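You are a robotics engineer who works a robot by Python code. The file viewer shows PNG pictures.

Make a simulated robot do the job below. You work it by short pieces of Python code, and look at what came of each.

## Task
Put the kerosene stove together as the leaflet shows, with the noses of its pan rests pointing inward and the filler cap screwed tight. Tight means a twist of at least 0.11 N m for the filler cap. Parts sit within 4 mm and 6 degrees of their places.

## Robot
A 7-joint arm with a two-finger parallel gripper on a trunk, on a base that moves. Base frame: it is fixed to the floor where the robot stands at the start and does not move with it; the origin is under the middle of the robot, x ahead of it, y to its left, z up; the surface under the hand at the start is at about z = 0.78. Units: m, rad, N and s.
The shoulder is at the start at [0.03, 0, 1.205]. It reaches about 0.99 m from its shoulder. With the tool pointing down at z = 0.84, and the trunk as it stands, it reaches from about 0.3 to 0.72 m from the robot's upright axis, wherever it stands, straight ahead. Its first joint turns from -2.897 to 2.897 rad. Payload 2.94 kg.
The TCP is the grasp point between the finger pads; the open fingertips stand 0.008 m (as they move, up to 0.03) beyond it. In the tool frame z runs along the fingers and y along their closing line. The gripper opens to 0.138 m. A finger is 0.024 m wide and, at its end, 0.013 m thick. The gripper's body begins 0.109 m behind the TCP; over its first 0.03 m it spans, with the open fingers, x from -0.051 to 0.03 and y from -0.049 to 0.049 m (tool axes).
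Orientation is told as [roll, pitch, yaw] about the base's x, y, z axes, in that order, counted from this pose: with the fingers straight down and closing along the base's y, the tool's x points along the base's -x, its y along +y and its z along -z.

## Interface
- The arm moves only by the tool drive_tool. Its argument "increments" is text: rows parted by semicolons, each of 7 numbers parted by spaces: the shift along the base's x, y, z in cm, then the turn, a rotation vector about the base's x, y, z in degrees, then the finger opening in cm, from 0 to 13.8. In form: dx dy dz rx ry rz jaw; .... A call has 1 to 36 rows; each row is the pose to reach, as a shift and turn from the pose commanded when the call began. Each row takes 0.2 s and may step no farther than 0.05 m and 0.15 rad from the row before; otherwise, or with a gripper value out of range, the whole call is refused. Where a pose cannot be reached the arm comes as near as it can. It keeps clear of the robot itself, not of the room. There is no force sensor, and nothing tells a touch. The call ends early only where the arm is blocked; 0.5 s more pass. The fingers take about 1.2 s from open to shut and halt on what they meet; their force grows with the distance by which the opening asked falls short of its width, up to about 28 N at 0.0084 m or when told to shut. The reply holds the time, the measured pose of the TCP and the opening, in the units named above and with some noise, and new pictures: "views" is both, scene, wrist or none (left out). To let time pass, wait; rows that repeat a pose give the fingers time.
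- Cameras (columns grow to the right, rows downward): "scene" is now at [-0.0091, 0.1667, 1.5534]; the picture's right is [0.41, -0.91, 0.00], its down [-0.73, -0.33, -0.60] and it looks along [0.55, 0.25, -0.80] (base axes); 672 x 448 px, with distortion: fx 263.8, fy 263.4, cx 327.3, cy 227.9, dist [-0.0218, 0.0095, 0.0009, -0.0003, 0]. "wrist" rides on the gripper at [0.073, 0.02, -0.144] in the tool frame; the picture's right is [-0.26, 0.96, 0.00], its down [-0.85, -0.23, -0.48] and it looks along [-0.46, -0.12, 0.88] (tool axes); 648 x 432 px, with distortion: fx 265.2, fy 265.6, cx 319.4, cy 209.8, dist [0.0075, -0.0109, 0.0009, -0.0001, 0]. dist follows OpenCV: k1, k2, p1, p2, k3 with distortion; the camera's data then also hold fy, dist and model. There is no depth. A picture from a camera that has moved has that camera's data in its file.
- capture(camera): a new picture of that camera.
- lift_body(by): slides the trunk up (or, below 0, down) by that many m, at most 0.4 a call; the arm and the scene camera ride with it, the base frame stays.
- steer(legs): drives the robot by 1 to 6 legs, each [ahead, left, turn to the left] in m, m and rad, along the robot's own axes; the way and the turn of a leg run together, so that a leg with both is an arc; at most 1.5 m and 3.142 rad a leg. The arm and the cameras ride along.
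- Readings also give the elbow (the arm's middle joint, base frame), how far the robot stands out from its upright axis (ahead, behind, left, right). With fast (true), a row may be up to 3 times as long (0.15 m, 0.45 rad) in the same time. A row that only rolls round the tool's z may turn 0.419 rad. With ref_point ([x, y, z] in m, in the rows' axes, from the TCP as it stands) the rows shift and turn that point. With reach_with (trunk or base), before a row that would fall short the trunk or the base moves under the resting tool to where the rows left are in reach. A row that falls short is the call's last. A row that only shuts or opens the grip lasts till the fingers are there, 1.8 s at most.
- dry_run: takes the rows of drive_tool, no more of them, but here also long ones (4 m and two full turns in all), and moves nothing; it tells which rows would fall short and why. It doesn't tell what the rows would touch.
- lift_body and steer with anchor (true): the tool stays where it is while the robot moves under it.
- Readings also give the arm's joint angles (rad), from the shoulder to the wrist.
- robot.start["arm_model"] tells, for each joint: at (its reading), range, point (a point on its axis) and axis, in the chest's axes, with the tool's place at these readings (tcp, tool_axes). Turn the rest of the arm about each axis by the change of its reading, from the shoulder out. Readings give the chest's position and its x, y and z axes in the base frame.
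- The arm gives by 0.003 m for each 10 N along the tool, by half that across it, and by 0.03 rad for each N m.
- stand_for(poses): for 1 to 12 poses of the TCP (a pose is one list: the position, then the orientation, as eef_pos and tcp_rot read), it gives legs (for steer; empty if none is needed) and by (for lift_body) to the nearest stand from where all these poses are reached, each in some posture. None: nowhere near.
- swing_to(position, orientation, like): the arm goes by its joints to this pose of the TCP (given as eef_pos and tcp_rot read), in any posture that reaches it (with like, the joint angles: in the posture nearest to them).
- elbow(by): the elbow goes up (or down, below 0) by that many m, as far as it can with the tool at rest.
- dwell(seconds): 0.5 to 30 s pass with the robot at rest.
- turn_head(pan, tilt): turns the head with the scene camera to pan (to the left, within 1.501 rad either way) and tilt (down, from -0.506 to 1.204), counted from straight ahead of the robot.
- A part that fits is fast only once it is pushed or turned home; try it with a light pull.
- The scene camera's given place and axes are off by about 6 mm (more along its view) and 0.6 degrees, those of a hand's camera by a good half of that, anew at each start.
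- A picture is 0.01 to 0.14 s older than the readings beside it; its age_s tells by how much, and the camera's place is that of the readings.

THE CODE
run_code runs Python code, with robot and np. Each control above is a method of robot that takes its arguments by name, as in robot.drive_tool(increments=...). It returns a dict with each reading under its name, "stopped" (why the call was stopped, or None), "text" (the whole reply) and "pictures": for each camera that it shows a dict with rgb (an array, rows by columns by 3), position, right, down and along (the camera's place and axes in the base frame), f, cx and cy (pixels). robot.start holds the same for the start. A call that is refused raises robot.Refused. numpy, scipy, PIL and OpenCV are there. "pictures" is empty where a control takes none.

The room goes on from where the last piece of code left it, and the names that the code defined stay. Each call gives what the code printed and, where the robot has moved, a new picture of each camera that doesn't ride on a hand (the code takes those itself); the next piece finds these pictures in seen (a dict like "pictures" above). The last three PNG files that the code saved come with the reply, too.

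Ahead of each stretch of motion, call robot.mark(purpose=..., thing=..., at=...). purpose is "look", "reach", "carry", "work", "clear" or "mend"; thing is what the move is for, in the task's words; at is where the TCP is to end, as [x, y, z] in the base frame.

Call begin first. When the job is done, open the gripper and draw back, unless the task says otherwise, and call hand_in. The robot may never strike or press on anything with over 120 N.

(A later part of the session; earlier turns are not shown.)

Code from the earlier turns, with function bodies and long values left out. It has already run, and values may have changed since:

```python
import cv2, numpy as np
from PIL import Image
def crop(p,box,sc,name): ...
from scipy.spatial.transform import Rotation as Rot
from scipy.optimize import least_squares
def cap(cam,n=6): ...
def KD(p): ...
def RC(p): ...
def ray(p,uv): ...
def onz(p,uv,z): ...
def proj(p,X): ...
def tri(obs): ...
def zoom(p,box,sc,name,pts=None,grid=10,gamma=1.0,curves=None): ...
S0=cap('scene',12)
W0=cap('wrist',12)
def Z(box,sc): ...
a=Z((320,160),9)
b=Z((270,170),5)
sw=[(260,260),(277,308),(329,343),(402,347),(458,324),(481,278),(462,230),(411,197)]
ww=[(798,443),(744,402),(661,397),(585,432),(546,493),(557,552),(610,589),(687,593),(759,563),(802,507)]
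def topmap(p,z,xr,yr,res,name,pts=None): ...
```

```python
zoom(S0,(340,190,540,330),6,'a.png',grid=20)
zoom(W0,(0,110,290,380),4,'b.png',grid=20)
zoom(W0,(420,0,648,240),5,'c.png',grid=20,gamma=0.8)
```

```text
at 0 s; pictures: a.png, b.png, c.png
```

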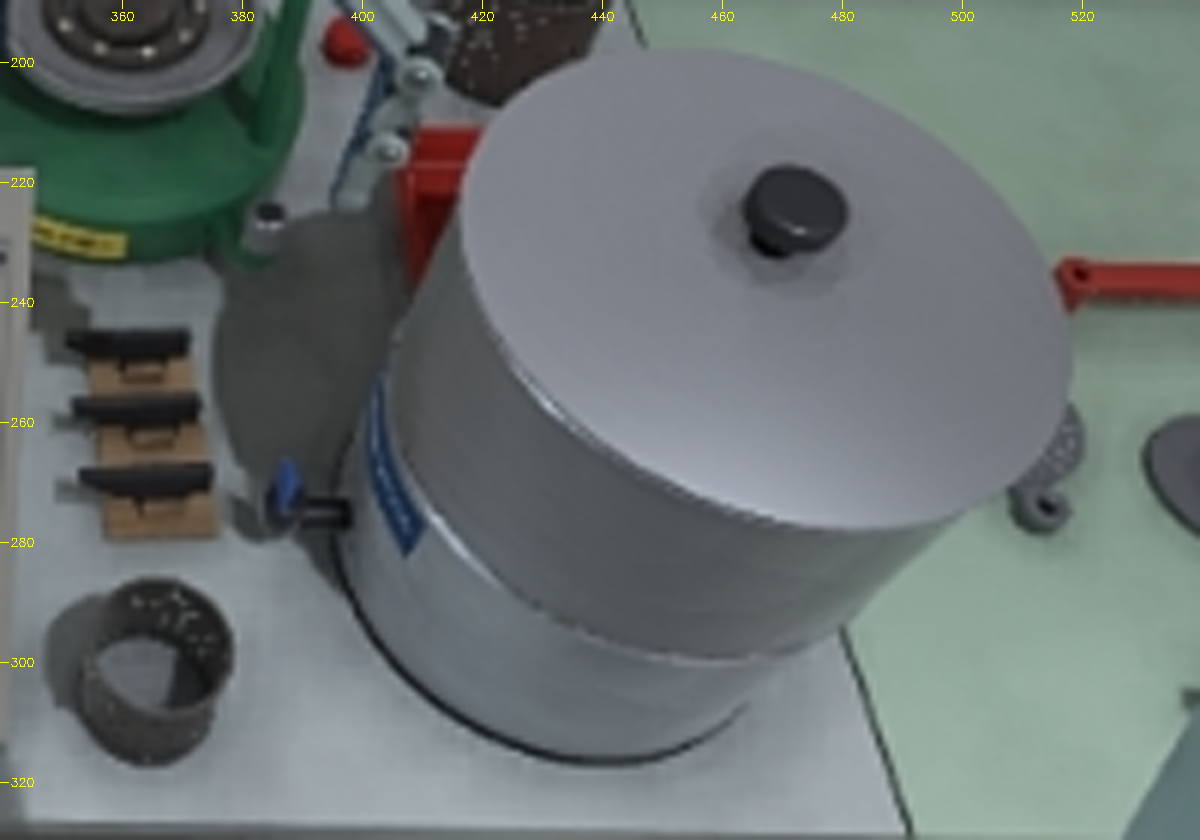

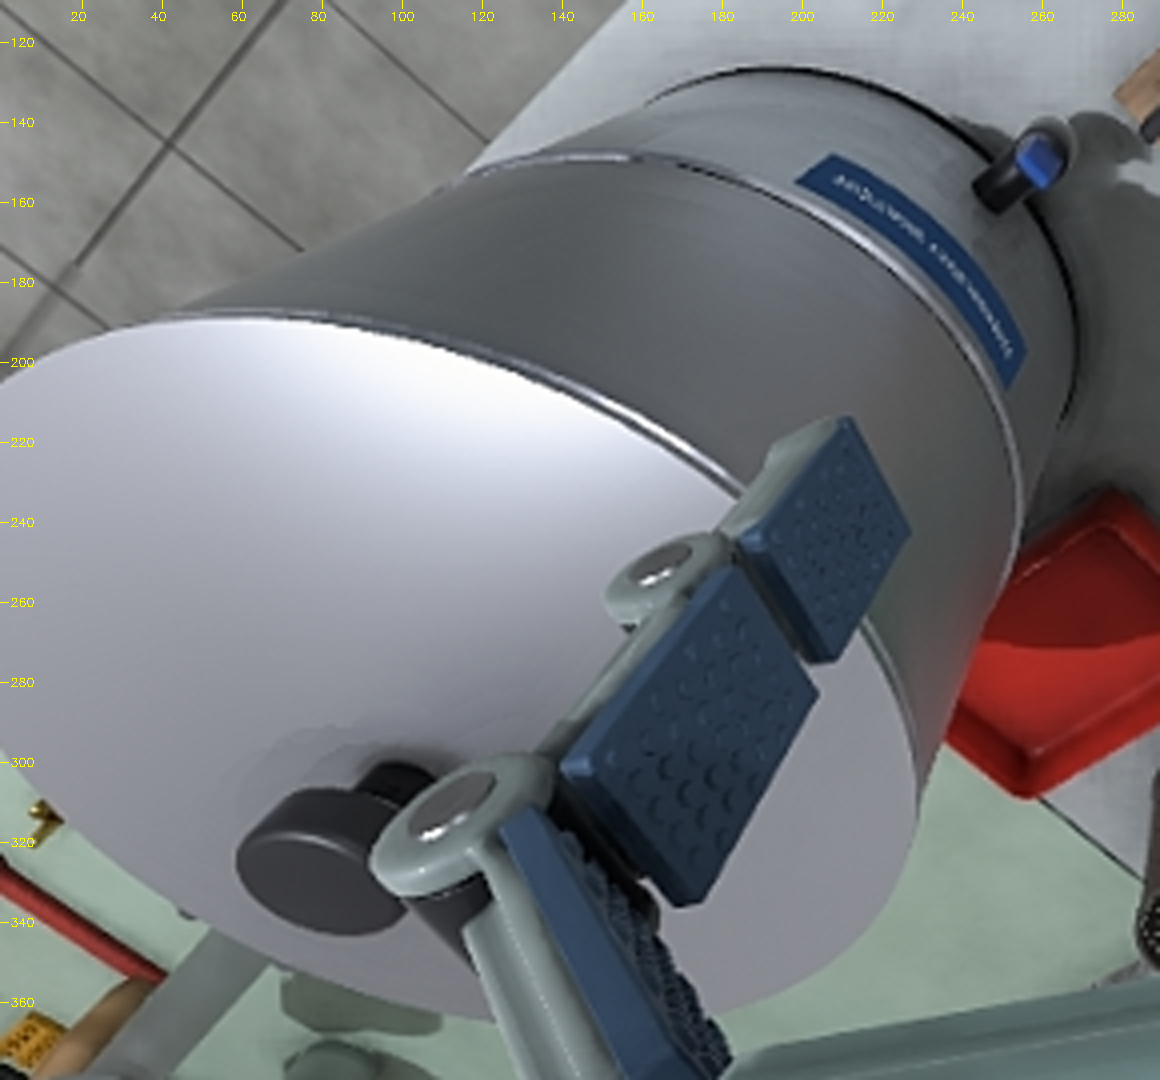

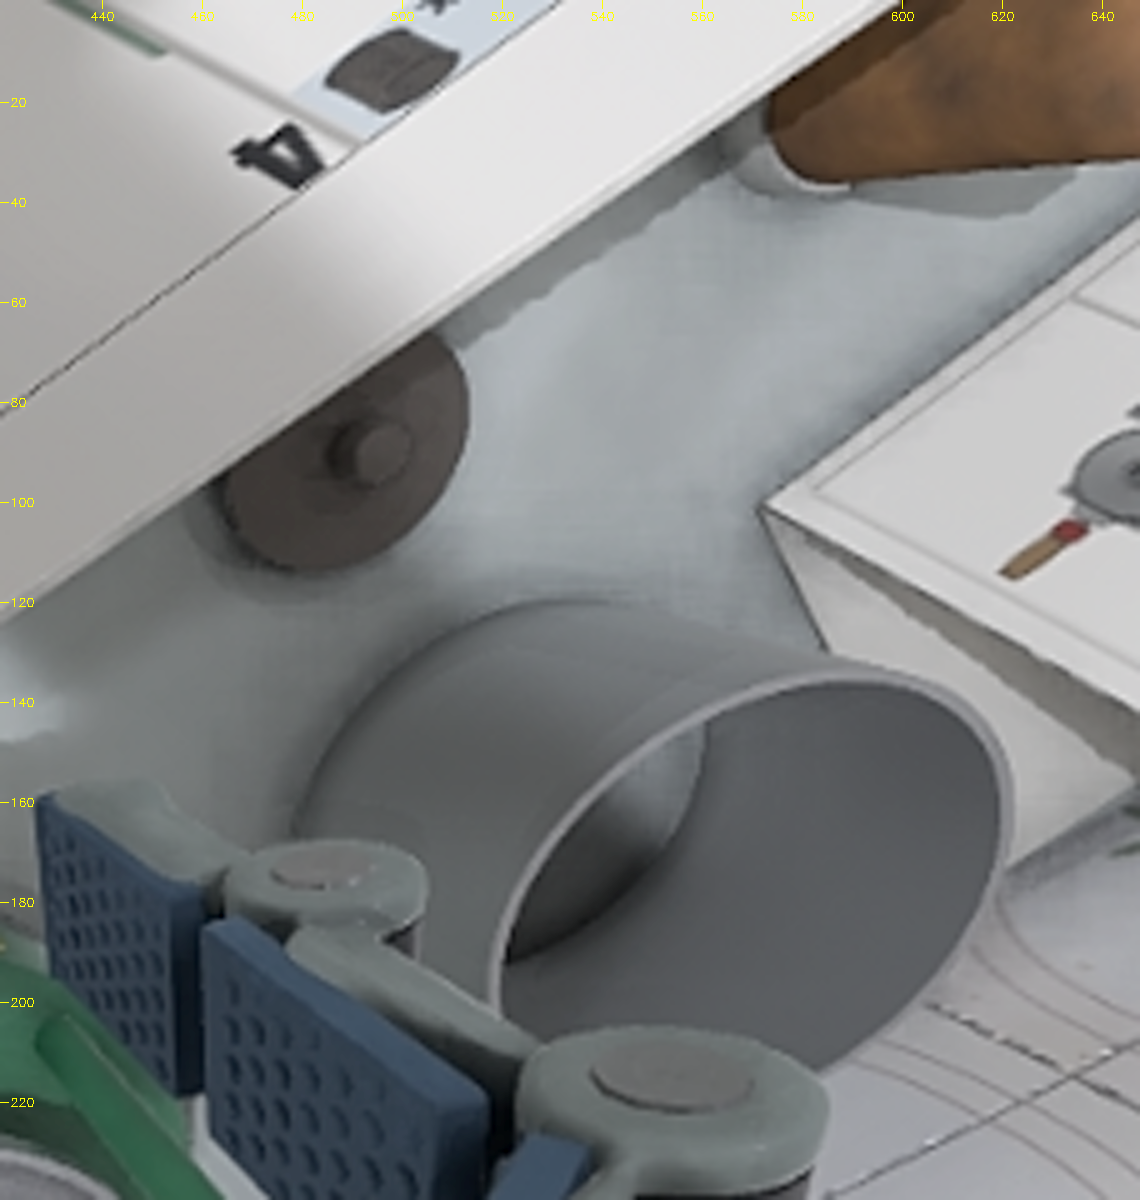

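```python
def circ(x,y,z,r,n=180):
    t=np.linspace(0,2*np.pi,n,endpoint=False); return np.c_[x+r*np.cos(t),y+r*np.sin(t),np.full(n,z)]
def cres(p,uv,x,y,z,r):
    P=onz(p,np.array(uv,float),z); d=P[:,:2]-[x,y]; n=d/np.linalg.norm(d,axis=1)[:,None]
    Q=np.c_[np.array([x,y])+r*n,np.full(len(n),z)]; T=np.c_[-n[:,1],n[:,0],np.zeros(len(n))]
    q=proj(p,Q); t=proj(p,Q+1e-4*T)-q; t/=np.linalg.norm(t,axis=1)[:,None]
    e=np.array(uv)-q; return e[:,0]*t[:,1]-e[:,1]*t[:,0]
def fitc(obs,x0,fix={}):
    x0=np.array(x0,float)
    for k,v in fix.items(): x0['xyzr'.index(k)]=v
    fr=[i for i in range(4) if 'xyzr'[i] not in fix]
    def f(v):
        x=x0.copy();x[fr]=v; return np.concatenate([cres(p,uv,*x) for p,uv in obs])
    r=least_squares(f,x0[fr],x_scale=0.01); x=x0.copy();x[fr]=r.x
    return np.round(x,4),round(float(np.sqrt(np.mean(r.fun**2))),2)
L=lambda f,l:[f(*q) for q in l]
a=Z((340,190),6);b=Z((0,110),4);c=Z((420,0),5)
print('knob',tri([(S0,a(797,203)),(W0,b(322,872))]))
print('filter top',fitc([(S0,L(a,[(461,220),(510,100),(680,47),(900,120),(1072,355),(1000,488),(870,530),(640,465)])),(W0,L(b,[(50,353),(250,313),(500,360),(720,480),(917,790),(850,935),(400,1000),(100,830)]))],(0.47,0,1.05,0.115)))
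print('filter bot',fitc([(S0,L(a,[(333,560),(370,640),(480,735),(610,765),(730,718)])),(W0,L(b,[(660,97),(780,67),(930,105),(1050,230),(1079,340),(1066,415)]))],(0.47,0,.78,0.115)))
a1=Z((250,140),5)
print('drum top',fitc([(S0,L(a1,[(89,250),(120,197),(200,174),(270,197),(288,240),(250,292),(170,311),(110,292)])),(W0,L(c,[(488,990),(520,870),(600,775),(720,700),(860,668),(980,715),(1014,820),(960,950),(860,1042)]))],(0.55,0.555,.9,0.06)))
print('drum bot',fitc([(W0,L(c,[(293,830),(340,725),(430,640),(560,601),(640,606)]))],(0.55,0.555,.78,0.06),{'z':.78}))
print('lid',fitc([(W0,L(c,[(222,490),(245,550),(310,573),(400,530),(460,450),(468,400),(440,335)]))],(0.42,0.51,.79,0.035),{'z':.788}))
c2=Z((210,20),6)
print('inner top',fitc([(S0,L(a,[(97,640),(115,595),(160,578),(210,600),(235,655),(215,702),(170,715),(120,692)])),(W0,L(c2,[(86,250),(120,145),(225,92),(340,140),(405,270),(380,385),(260,453),(130,380)]))],(0.3,0.18,.87,0.035)))
print('inner bot',fitc([(S0,L(a,[(80,700),(100,745),(150,766),(200,742)])),(W0,L(c2,[(385,158),(425,215),(442,290),(420,365),(375,415)]))],(0.3,0.18,.78,0.035)))
a2=Z((320,160),9);b2=Z((270,170),5)
print('outer top',fitc([(S0,L(a2,[(868,170),(900,125),(970,107),(1070,140),(1123,215),(1090,268),(1020,288),(920,255)])),(W0,L(b2,[(70,865),(110,808),(195,783),(285,812),(318,862),(95,908)]))],(0.8,0.11,.89,0.045)))
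print('outer bot',fitc([(W0,L(b2,[(92,680),(125,632),(195,614),(275,635),(308,685)])),(S0,L(a2,[(850,400),(890,421),(925,429)]))],(0.8,0.11,.78,0.045),{'z':.78}))
print('tank bot',fitc([(W0,L(b2,[(355,205),(420,130),(500,85),(640,56),(750,80),(790,102)])),(S0,L(a2,[(240,647),(330,663),(420,660),(480,645)]))],(0.65,0.31,.78,0.11),{'z':.78}))
print('leaf TR',tri([(S0,a(36,168)),(W0,c2(1005,803))]),'BR',tri([(S0,(340.8,313.8)),(W0,(284.5,15))]))
print('leaf BL',onz(S0,(199.5,309.3),.78),'mill BL',onz(S0,(147.5,224.3),.78),'mill BR',onz(W0,c(760,508),.78))
c3=Z((100,210),9)
for z in (.80,.81,.82):print('ring',fitc([(S0,L(c3,[(158,640),(220,470),(380,320),(630,243),(740,262),(790,615),(680,715),(500,812),(390,830),(230,785)]))],(0.14,.84,z,.115),{'z':z}),fitc([(S0,L(c3,[(332,560),(380,455),(480,385),(600,367),(690,450),(660,560),(560,640),(440,667),(360,635)]))],(0.14,.84,z,.06),{'z':z}))
```

```text
knob (array([0.45946227, 0.01574738, 1.08511141]), [array([-0. ,  0.1]), array([-0. ,  0.3])])
filter top (array([0.4623, 0.013 , 1.0443, 0.1146]), 0.94)
filter bot (array([0.4633, 0.0116, 0.7816, 0.113 ]), 0.95)
drum top (array([0.5732, 0.5869, 0.8611, 0.0743]), 1.0)
drum bot (array([0.5605, 0.5659, 0.78  , 0.0723]), 0.43)
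lid (array([0.4218, 0.5039, 0.788 , 0.0366]), 0.43)
inner top (array([0.3017, 0.1785, 0.8516, 0.0334]), 0.91)
inner bot (array([0.3017, 0.1791, 0.7752, 0.032 ]), 1.08)
outer top (array([0.787 , 0.1154, 0.8966, 0.0498]), 0.52)
outer bot (array([0.8172, 0.1039, 0.78  , 0.0528]), 0.47)
tank bot (array([0.6473, 0.322 , 0.78  , 0.11  ]), 0.96)
leaf TR (array([0.38843228, 0.29111657, 1.04702868]), [array([1.3, 0.2]), array([ 4.3, -2.2])]) BR (array([0.25032848, 0.23505989, 0.78184412]), [array([1.2, 0.1]), array([ 2.1, -1.8])])
leaf BL [0.08923877 0.62936883 0.78      ] mill BL [0.26544988 1.02619189 0.78      ] mill BR [0.47653336 0.63921326 0.78      ]
ring (array([0.1422, 0.8391, 0.8   , 0.1183]), 0.21) (array([0.1425, 0.8406, 0.8   , 0.0616]), 0.27)
ring (array([0.1402, 0.8301, 0.81  , 0.1167]), 0.21) (array([0.1405, 0.8317, 0.81  , 0.0608]), 0.27)
ring (array([0.1382, 0.8212, 0.82  , 0.1152]), 0.21) (array([0.1385, 0.8227, 0.82  , 0.06  ]), 0.27)
at 0 s; pictures: none, as the robot has not moved
```

```python
def fitleaf(p,BL,BR,TR,TL):
    def pts(v):
        x,y,th,w,h,t=v; e=np.array([-np.sin(th),np.cos(th),0]); n=np.array([np.cos(th),np.sin(th),0]); up=np.cos(t)*np.array([0,0,1.])+np.sin(t)*n
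        br=np.array([x,y,.781]); return np.array([br+w*e,br,br+h*up,br+w*e+h*up])
    r=least_squares(lambda v:(proj(p,pts(v))-np.array([BL,BR,TR,TL])).ravel(),[.25,.23,.4,.42,.3,.5]); return r.x.round(3),pts(r.x).round(3),r.fun.round(1)
print(fitleaf(S0,(199.5,309.3),(340.8,313.8),(345.4,217.6),(179,215)))
print('body corner',onz(S0,(393,185),1.2004),onz(S0,(361,178),1.2004))
for name,ps in [('cap',[[0.78,0.2,0.795,0,0,-0.6]]),('cap+sleeve',[[0.78,0.2,0.795,0,0,-0.6],[0.81,0.11,0.87,0,0,0],[0.57,0.2,0.85,0,0,0]]),
  ('most',[[0.78,0.2,0.795,0,0,-0.6],[0.81,0.11,0.87,0,0,0],[0.57,0.2,0.85,0,0,0],[0.3,0.18,0.85,0,0,0],[0.42,0.5,0.8,0,0,0],[0.56,0.56,0.88,0,0,0],[0.65,0.32,1.15,0,0,0]]),
  ('all',[[0.78,0.2,0.795,0,0,-0.6],[0.81,0.11,0.87,0,0,0],[0.57,0.2,0.85,0,0,0],[0.3,0.18,0.85,0,0,0],[0.42,0.5,0.8,0,0,0],[0.56,0.56,0.88,0,0,0],[0.14,0.76,0.81,0,0,1]])]:
    try: print(name,robot.stand_for(poses=ps)['text'])
    except Exception as e: print(name,e)
zoom(S0,(0,0,672,448),2,'a.png',grid=50,gamma=0.7)
zoom(W0,(60,0,300,80),5,'b.png',grid=20,gamma=0.6)
```

```text
(array([0.25 , 0.238, 0.393, 0.422, 0.301, 0.529]), array([[0.089, 0.628, 0.781],
       [0.25 , 0.238, 0.781],
       [0.391, 0.296, 1.041],
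       [0.229, 0.686, 1.041]]), array([ 0. ,  0.2,  0.3, -0.2, -0.2,  0.4, -0. , -0.4]))
body corner [0.37984236 0.20252858 1.2004    ] [0.37323376 0.26517156 1.2004    ]
cap legs: [[0.225, 0.225, 0.0], [0.0, 0.0, 0.262]]
by: -0.4
cap+sleeve legs: [[0.225, 0.225, 0.0], [0.0, 0.0, 0.262]]
by: -0.4
most legs: None
by: None
all legs: [[0.3, 0.3, 0.0], [0.0, 0.0, 1.571]]
by: -0.4
at 0 s; pictures: scene, a.png, b.png
```

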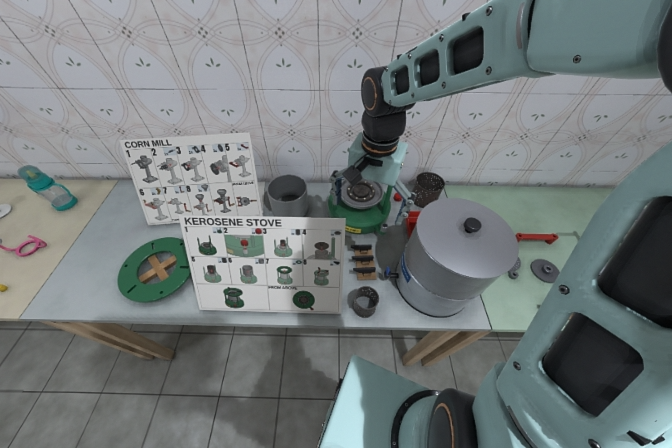

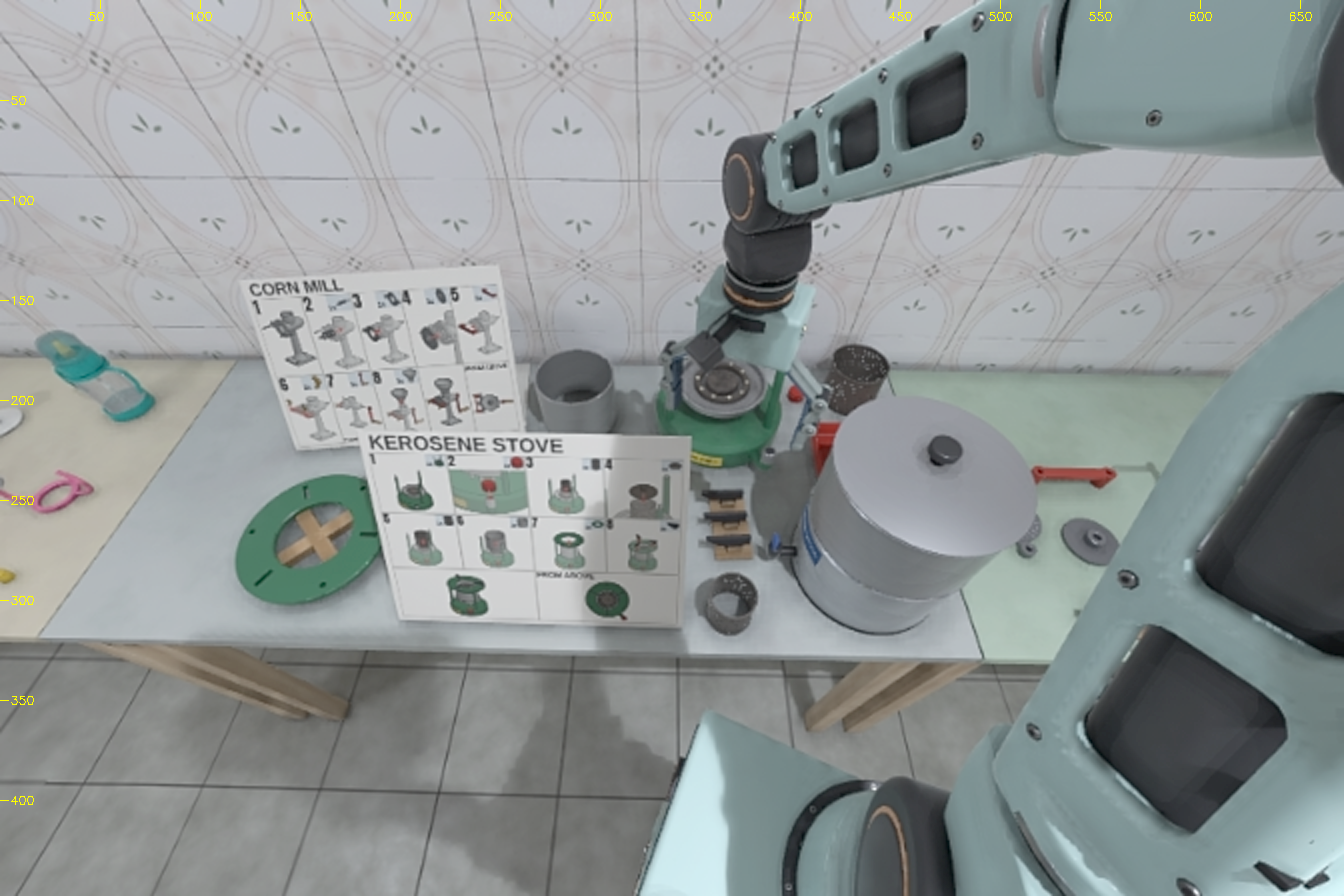

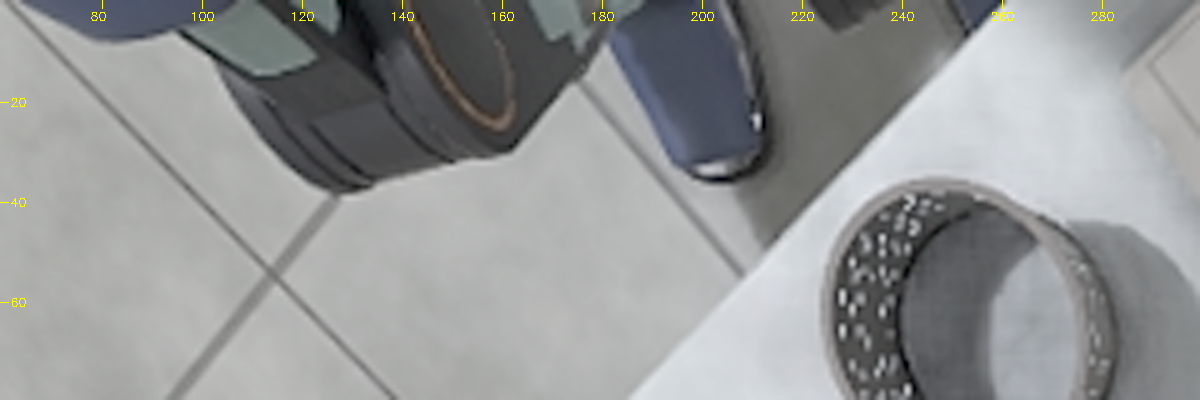

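```python
e1=onz(S0,(22,318.3),.78);e2=onz(S0,(489,330),.78);print(e1,e2,np.arctan2(e2[0]-e1[0],e1[1]-e2[1]))
TH=np.arctan2(e2[0]-e1[0],e1[1]-e2[1]); U=np.array([np.cos(TH),np.sin(TH),0]);V=np.array([-np.sin(TH),np.cos(TH),0])
uv_=lambda P:(round(float(np.dot(P[:2],U[:2])),3),round(float(np.dot(P[:2],V[:2])),3))
print('edge',uv_(e1),uv_(e2),'wall',uv_(onz(S0,(320,182.7),.78)),uv_(onz(S0,(445,184.7),.78)),uv_(onz(W0,b2(545,668),.78)))
pan=[(W0,L(b2,[(436,510),(480,400),(580,320),(710,294),(840,335),(912,450),(870,560),(770,635),(660,662),(500,625)]))]
wk=[(W0,L(b2,ww))]
for z in (.86,.87,.88,.89,.9): print(z,fitc(pan,(.65,.32,z,.07),{'z':z}),fitc(wk,(.65,.32,z,.04),{'z':z}),fitc([(S0,L(a2,sw))],(.65,.32,z,.04),{'z':z}))
for z in (.83,.84,.85): print('legbase',z,onz(W0,b2(362,405),z).round(3),onz(S0,a2(575,480),z).round(3),onz(W0,b2(808,188),z).round(3),'neck',onz(W0,b2(257,297),z).round(3),onz(S0,a2(585,589),z).round(3))
for z in (.98,.99,1.0,1.01,1.02): print('legtop',z,onz(W0,b2(407,762),z).round(3),onz(W0,b2(1054,492),z).round(3),onz(W0,b2(415,822),z).round(3),onz(W0,b2(1092,545),z).round(3))
AM=robot.start['arm_model']; Q0=np.array(AM['at']); PT=np.array(AM['point']); AX=np.array(AM['axis']); AX/=np.linalg.norm(AX,axis=1)[:,None]; RG=np.array(AM['range'])
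def fk(q):
    R=np.eye(3);t=np.zeros(3);pts=[]
    for i in range(7):
        pts.append(R@PT[i]+t)
        Ri=Rot.from_rotvec(AX[i]*(q[i]-Q0[i])).as_matrix(); ti=PT[i]-Ri@PT[i]
        t=R@ti+t;R=R@Ri
    return R@np.array(AM['tcp'])+t,R@np.array(AM['tool_axes']).T,np.array(pts)
print(fk(np.zeros(7)))
print(robot.dry_run(increments='-16 -17 -24 0 0 0 10')['text'])
```

```text
[-0.1461485   1.08934311  0.78      ] [ 0.37844308 -0.16709673  0.78      ] 0.3955199103675881
edge (0.285, 1.062) (0.285, -0.3) wall (0.878, 0.208) (0.881, -0.319) (0.882, -0.078)
0.86 (array([0.6774, 0.3253, 0.86  , 0.0853]), 0.37) (array([0.6799, 0.3265, 0.86  , 0.0474]), 0.06) (array([0.6833, 0.3404, 0.86  , 0.0459]), 0.13)
0.87 (array([0.668 , 0.3236, 0.87  , 0.083 ]), 0.37) (array([0.6705, 0.3248, 0.87  , 0.0462]), 0.06) (array([0.6733, 0.3379, 0.87  , 0.0453]), 0.13)
0.88 (array([0.6586, 0.3219, 0.88  , 0.0808]), 0.37) (array([0.661 , 0.3231, 0.88  , 0.0449]), 0.06) (array([0.6633, 0.3354, 0.88  , 0.0446]), 0.13)
0.89 (array([0.6492, 0.3202, 0.89  , 0.0785]), 0.37) (array([0.6515, 0.3214, 0.89  , 0.0436]), 0.06) (array([0.6534, 0.3329, 0.89  , 0.044 ]), 0.13)
0.9 (array([0.6398, 0.3186, 0.9   , 0.0762]), 0.37) (array([0.6421, 0.3197, 0.9   , 0.0424]), 0.06) (array([0.6434, 0.3304, 0.9   , 0.0433]), 0.13)
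legbase 0.83 [0.631 0.223 0.83 ] [0.634 0.233 0.83 ] [0.581 0.392 0.83 ] neck [0.575 0.197 0.83 ] [0.582 0.213 0.83 ]
legbase 0.84 [0.624 0.224 0.84 ] [0.625 0.232 0.84 ] [0.575 0.389 0.84 ] neck [0.568 0.199 0.84 ] [0.574 0.213 0.84 ]
legbase 0.85 [0.616 0.225 0.85 ] [0.616 0.231 0.85 ] [0.569 0.386 0.85 ] neck [0.562 0.2   0.85 ] [0.566 0.212 0.85 ]
legtop 0.98 [0.643 0.222 0.98 ] [0.588 0.397 0.98 ] [0.668 0.219 0.98 ] [0.609 0.406 0.98 ]
legtop 0.99 [0.63  0.224 0.99 ] [0.578 0.391 0.99 ] [0.655 0.221 0.99 ] [0.598 0.401 0.99 ]
legtop 1.0 [0.618 0.225 1.   ] [0.568 0.386 1.   ] [0.641 0.222 1.   ] [0.586 0.395 1.   ]
legtop 1.01 [0.605 0.227 1.01 ] [0.557 0.381 1.01 ] [0.628 0.224 1.01 ] [0.575 0.389 1.01 ]
legtop 1.02 [0.593 0.228 1.02 ] [0.547 0.376 1.02 ] [0.614 0.226 1.02 ] [0.564 0.384 1.02 ]
(array([ 3.01128624e-02, -3.78056603e-05,  9.82096350e-01]), array([[ 1.00000004e+00, -2.16026028e-04,  2.97952628e-05],
       [ 2.15996708e-04,  1.00000000e+00, -2.24784501e-05],
       [-2.97704073e-05,  2.25448856e-05,  1.00000005e+00]]), array([[ 3.00000000e-02,  0.00000000e+00, -1.40000000e-01],
       [ 3.00000000e-02,  0.00000000e+00, -2.77555756e-17],
       [ 2.99707320e-02,  3.44597301e-05,  1.08010592e-01],
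       [ 6.41901281e-02, -3.68852515e-05,  3.60047291e-01],
       [ 3.00555616e-02, -4.91608241e-06,  4.72127443e-01],
       [ 3.00241527e-02, -2.09686132e-05,  7.10096367e-01],
       [ 3.00462434e-02, -1.30659851e-05,  7.80096363e-01]]))
would fall short: row 1 (row 1: joint 4 at its end (1 is at the shoulder); short by 0.073 m and 0.0 rad; the last pose is in reach with the trunk moved by -0.25 m; with reach_with the robot looks for a place from which the rows are in reach)
at 0 s; pictures: scene
```

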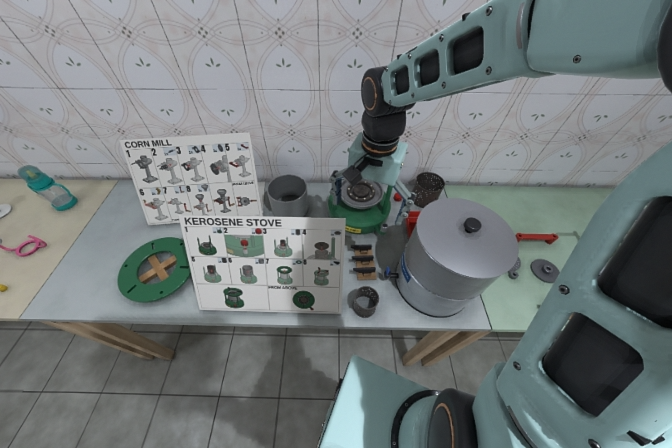

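```python
R0=np.diag([-1.,1,-1])
def Rtool(rpy): return Rot.from_euler('xyz',rpy).as_matrix()@R0
def boxpts(lo,hi,n=12):
    P=[]
    for ax in range(3):
        o=[i for i in range(3) if i!=ax]
        for s1 in (lo,hi):
            for s2 in (lo,hi):
                for t in np.linspace(0,1,n):
                    p=np.zeros(3);p[ax]=lo[ax]+t*(hi[ax]-lo[ax]);p[o[0]]=s1[o[0]];p[o[1]]=s2[o[1]];P.append(p)
    return np.array(P)
T0=np.array([0.396,0.2416,1.0914])
B=boxpts([-.051,-.049,-.139],[.03,.049,-.109],25)
zoom(S0,(320,100,425,235),8,'a.png',gamma=0.7)
zoom(S0,(320,100,425,235),8,'b.png',gamma=0.7,curves=[proj(S0,T0+B@R0.T)],pts=proj(S0,T0+np.array([[0.073,0.02,-0.144],[0,-.069,0.008],[0,.069,0.008],[0,0,-.202],[0,0,-.272]])@R0.T))
zoom(W0,(0,0,648,432),2,'c.png',gamma=0.7,grid=50,curves=[proj(W0,T0+B@R0.T).clip(-999,999)],pts=proj(W0,T0+np.array([[.012,-.069,0.008],[-.012,-.069,0.008],[.012,.069,0.008],[-.012,.069,0.008]])@R0.T))
```

```text
at 0 s; pictures: a.png, b.png, c.png
```

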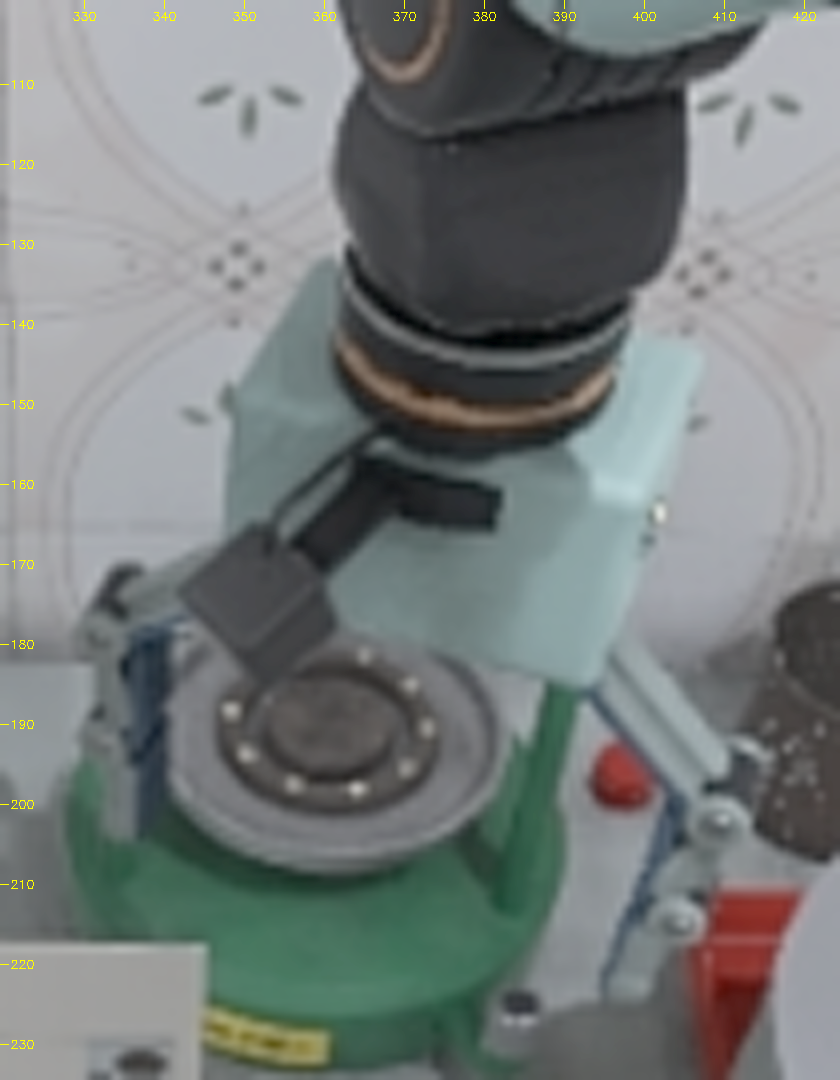

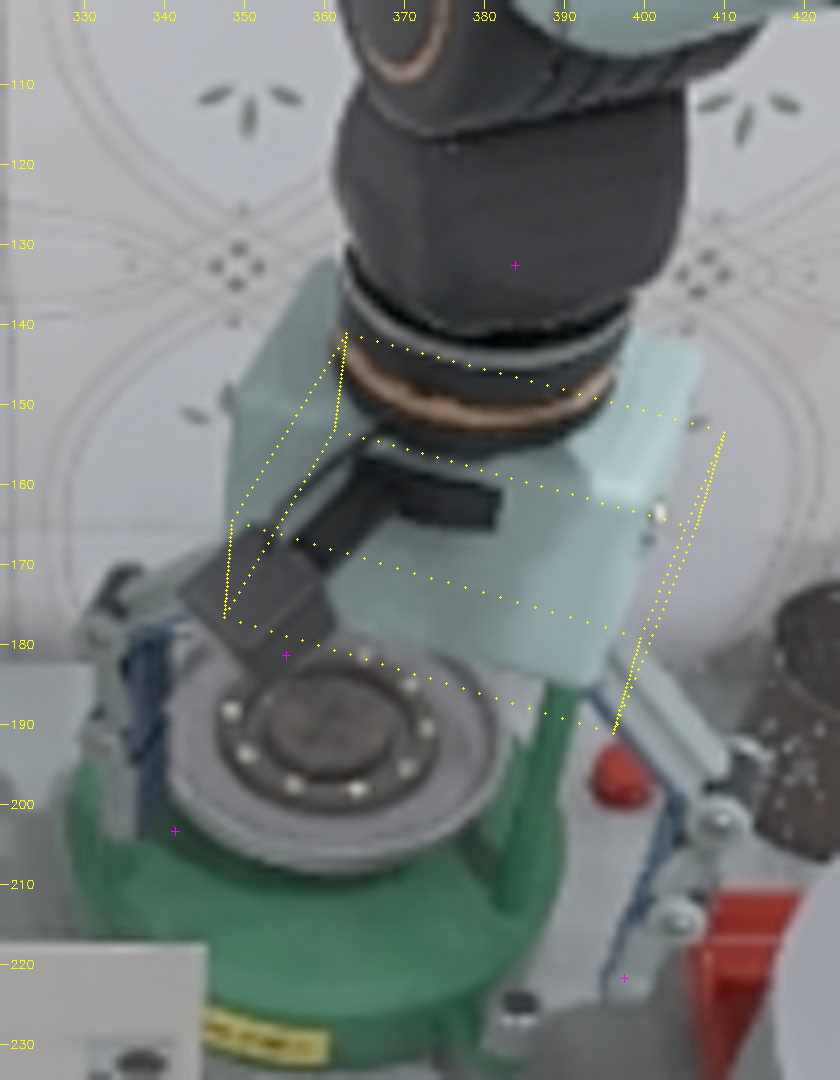

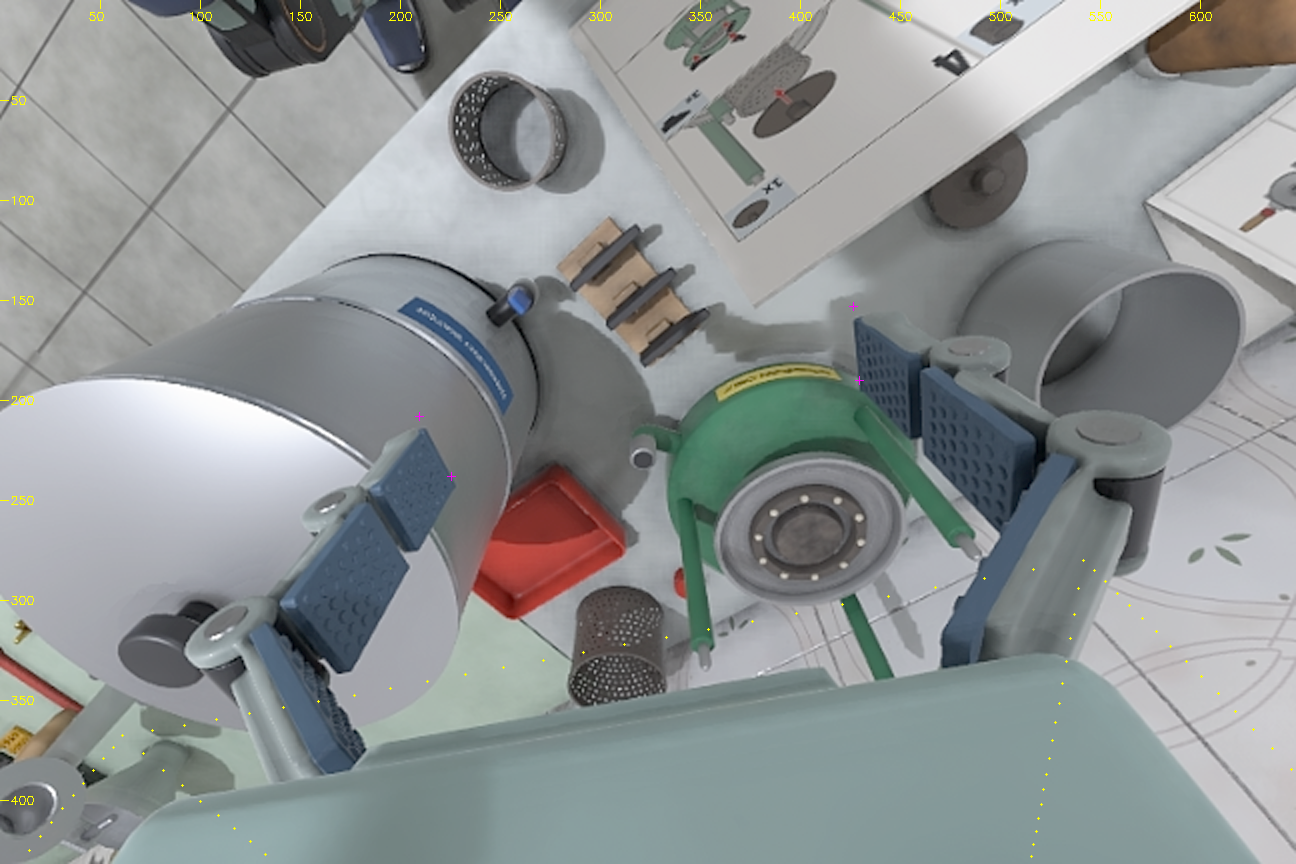

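```python
def arcleg(dx,dy,th):
    if abs(th)<1e-6: return [dx,dy,0.]
    Vm=np.array([[np.sin(th),-(1-np.cos(th))],[1-np.cos(th),np.sin(th)]])/th
    al=np.linalg.solve(Vm,[dx,dy]); return [float(al[0]),float(al[1]),float(th)]
tgt=0.10*U-0.03*V
leg=arcleg(tgt[0],tgt[1],TH); print(leg)
robot.mark(purpose='reach',thing='filler cap',at=[0.78,0.195,0.81])
r=robot.steer(legs=[leg]); print(r['text']); last=r
S1=cap('scene',10);W1=cap('wrist',10)
zoom(W1,(0,0,648,432),2,'b.png',grid=50)
zoom(S1,(0,0,672,448),2,'a.png',grid=50)
```

```text
[0.10462575369710624, -0.009831890994098329, 0.3955199103675881]
t: 1.8
eef_pos: [0.3781, 0.3844, 1.0931]
tcp_rot: [0.0, 0.0, 0.39]
gripper_width: 0.138
joint angles: [-0.12, 0.326, 0.548, 1.908, -0.206, 0.962, 0.764]
elbow: [0.2483, 0.1084, 1.5374]
trunk travel left (down, up): [-0.425, 0.029]
robot x, y, heading: [0.1037, 0.0098, 0.386]
stands out: [0.448, 0.283, 0.335, 0.283]
chest position: [0.1034, 0.0111, 1.2047]
chest axes: [[0.9249, 0.3803, -0.0001], [-0.3803, 0.9249, 0.0001], [0.0001, 0.0, 1.0]]
head pan, tilt: [0.421, 0.925]
at 2 s; pictures: scene, b.png, a.png
```

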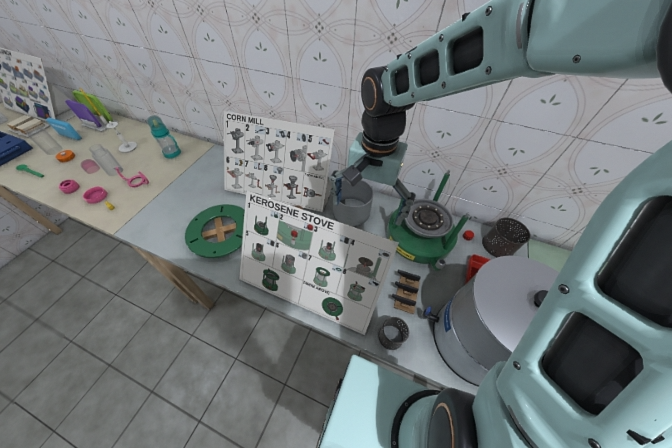

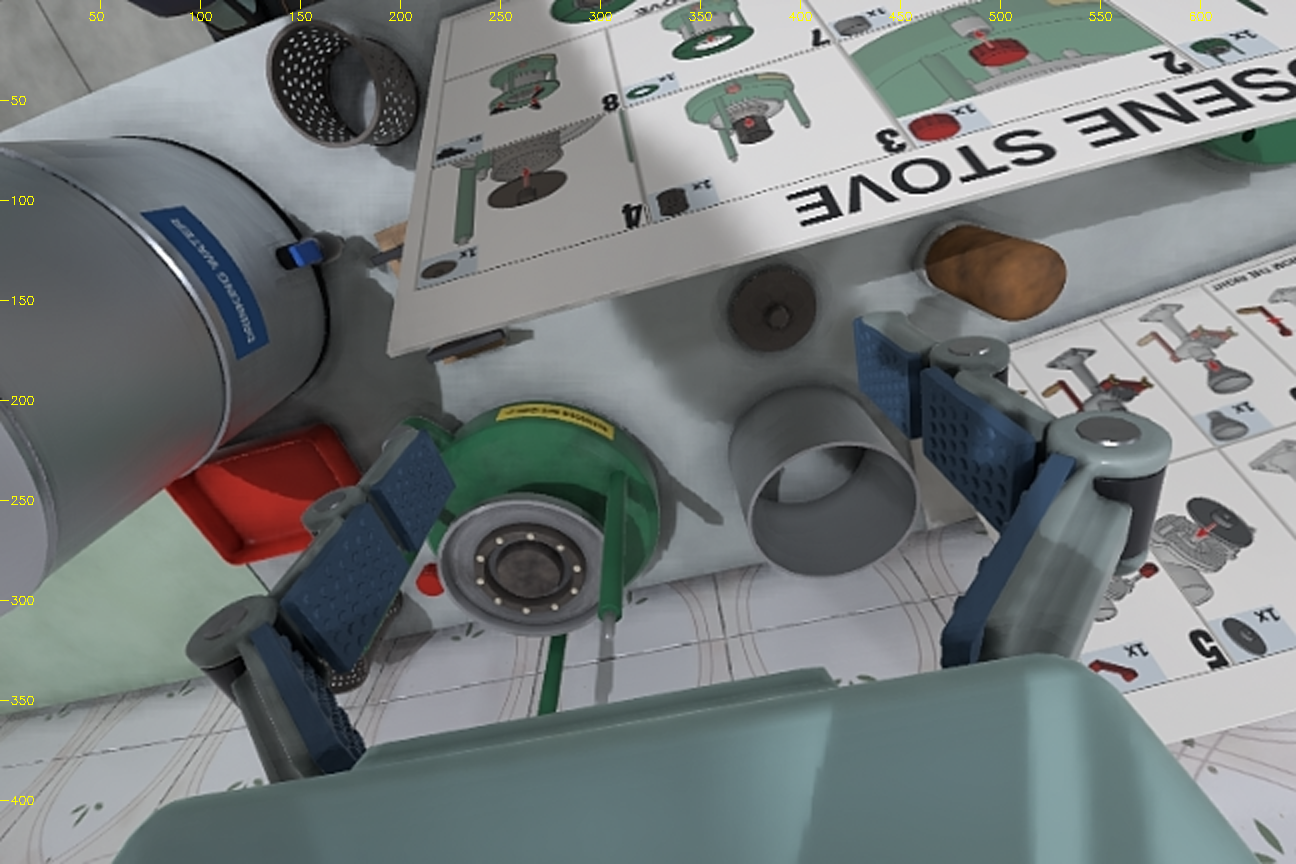

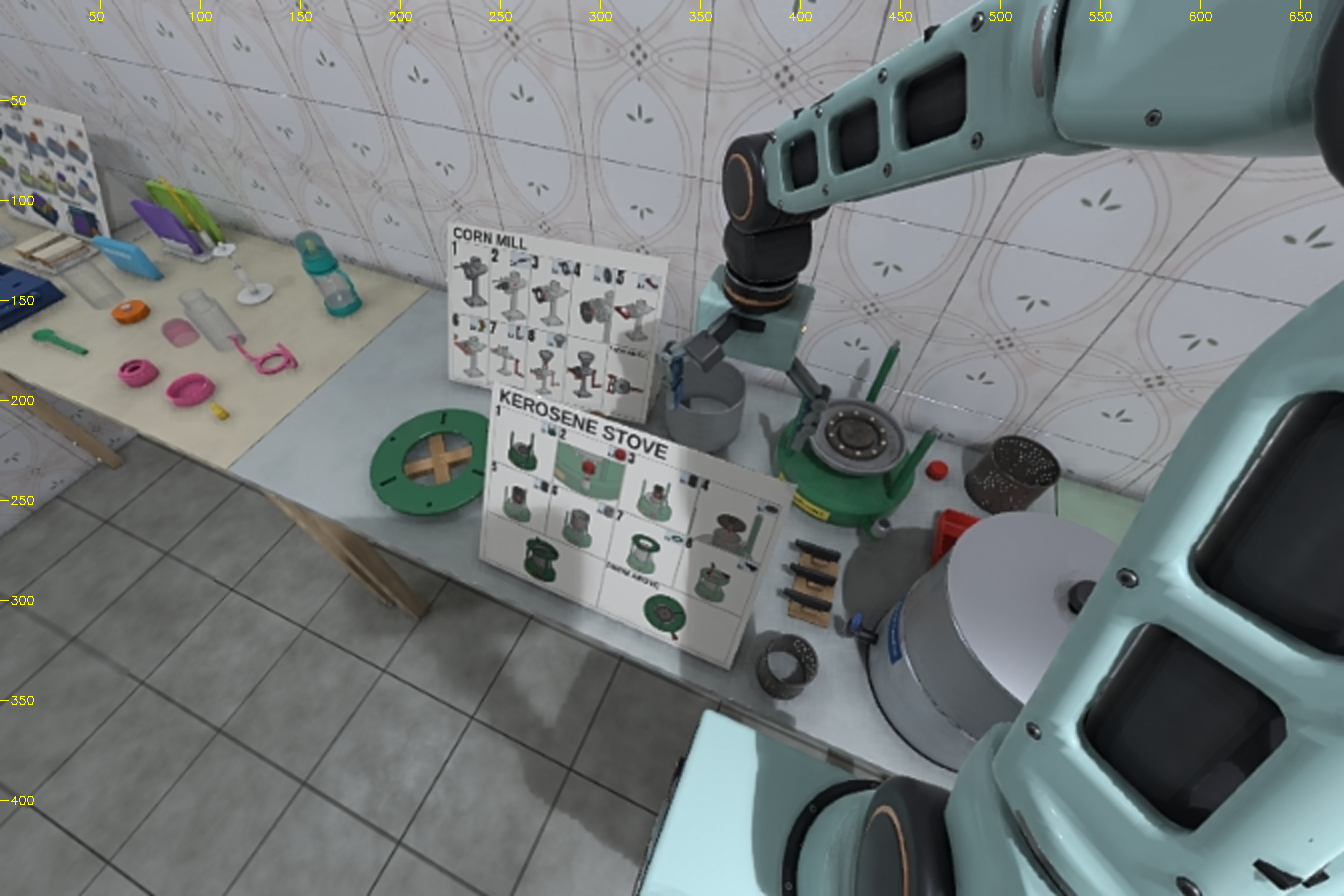

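```python
im=np.ascontiguousarray(W1['rgb'][0:150,205:560][::-1,::-1]); Image.fromarray(cv2.resize(im,None,fx=4,fy=4,interpolation=cv2.INTER_CUBIC)).save('a.png')
zoom(W1,(180,190,340,365),6,'b.png',grid=20)
zoom(S1,(380,160,540,320),7,'c.png',grid=20)
```

```text
at 2 s; pictures: a.png, b.png, c.png
```

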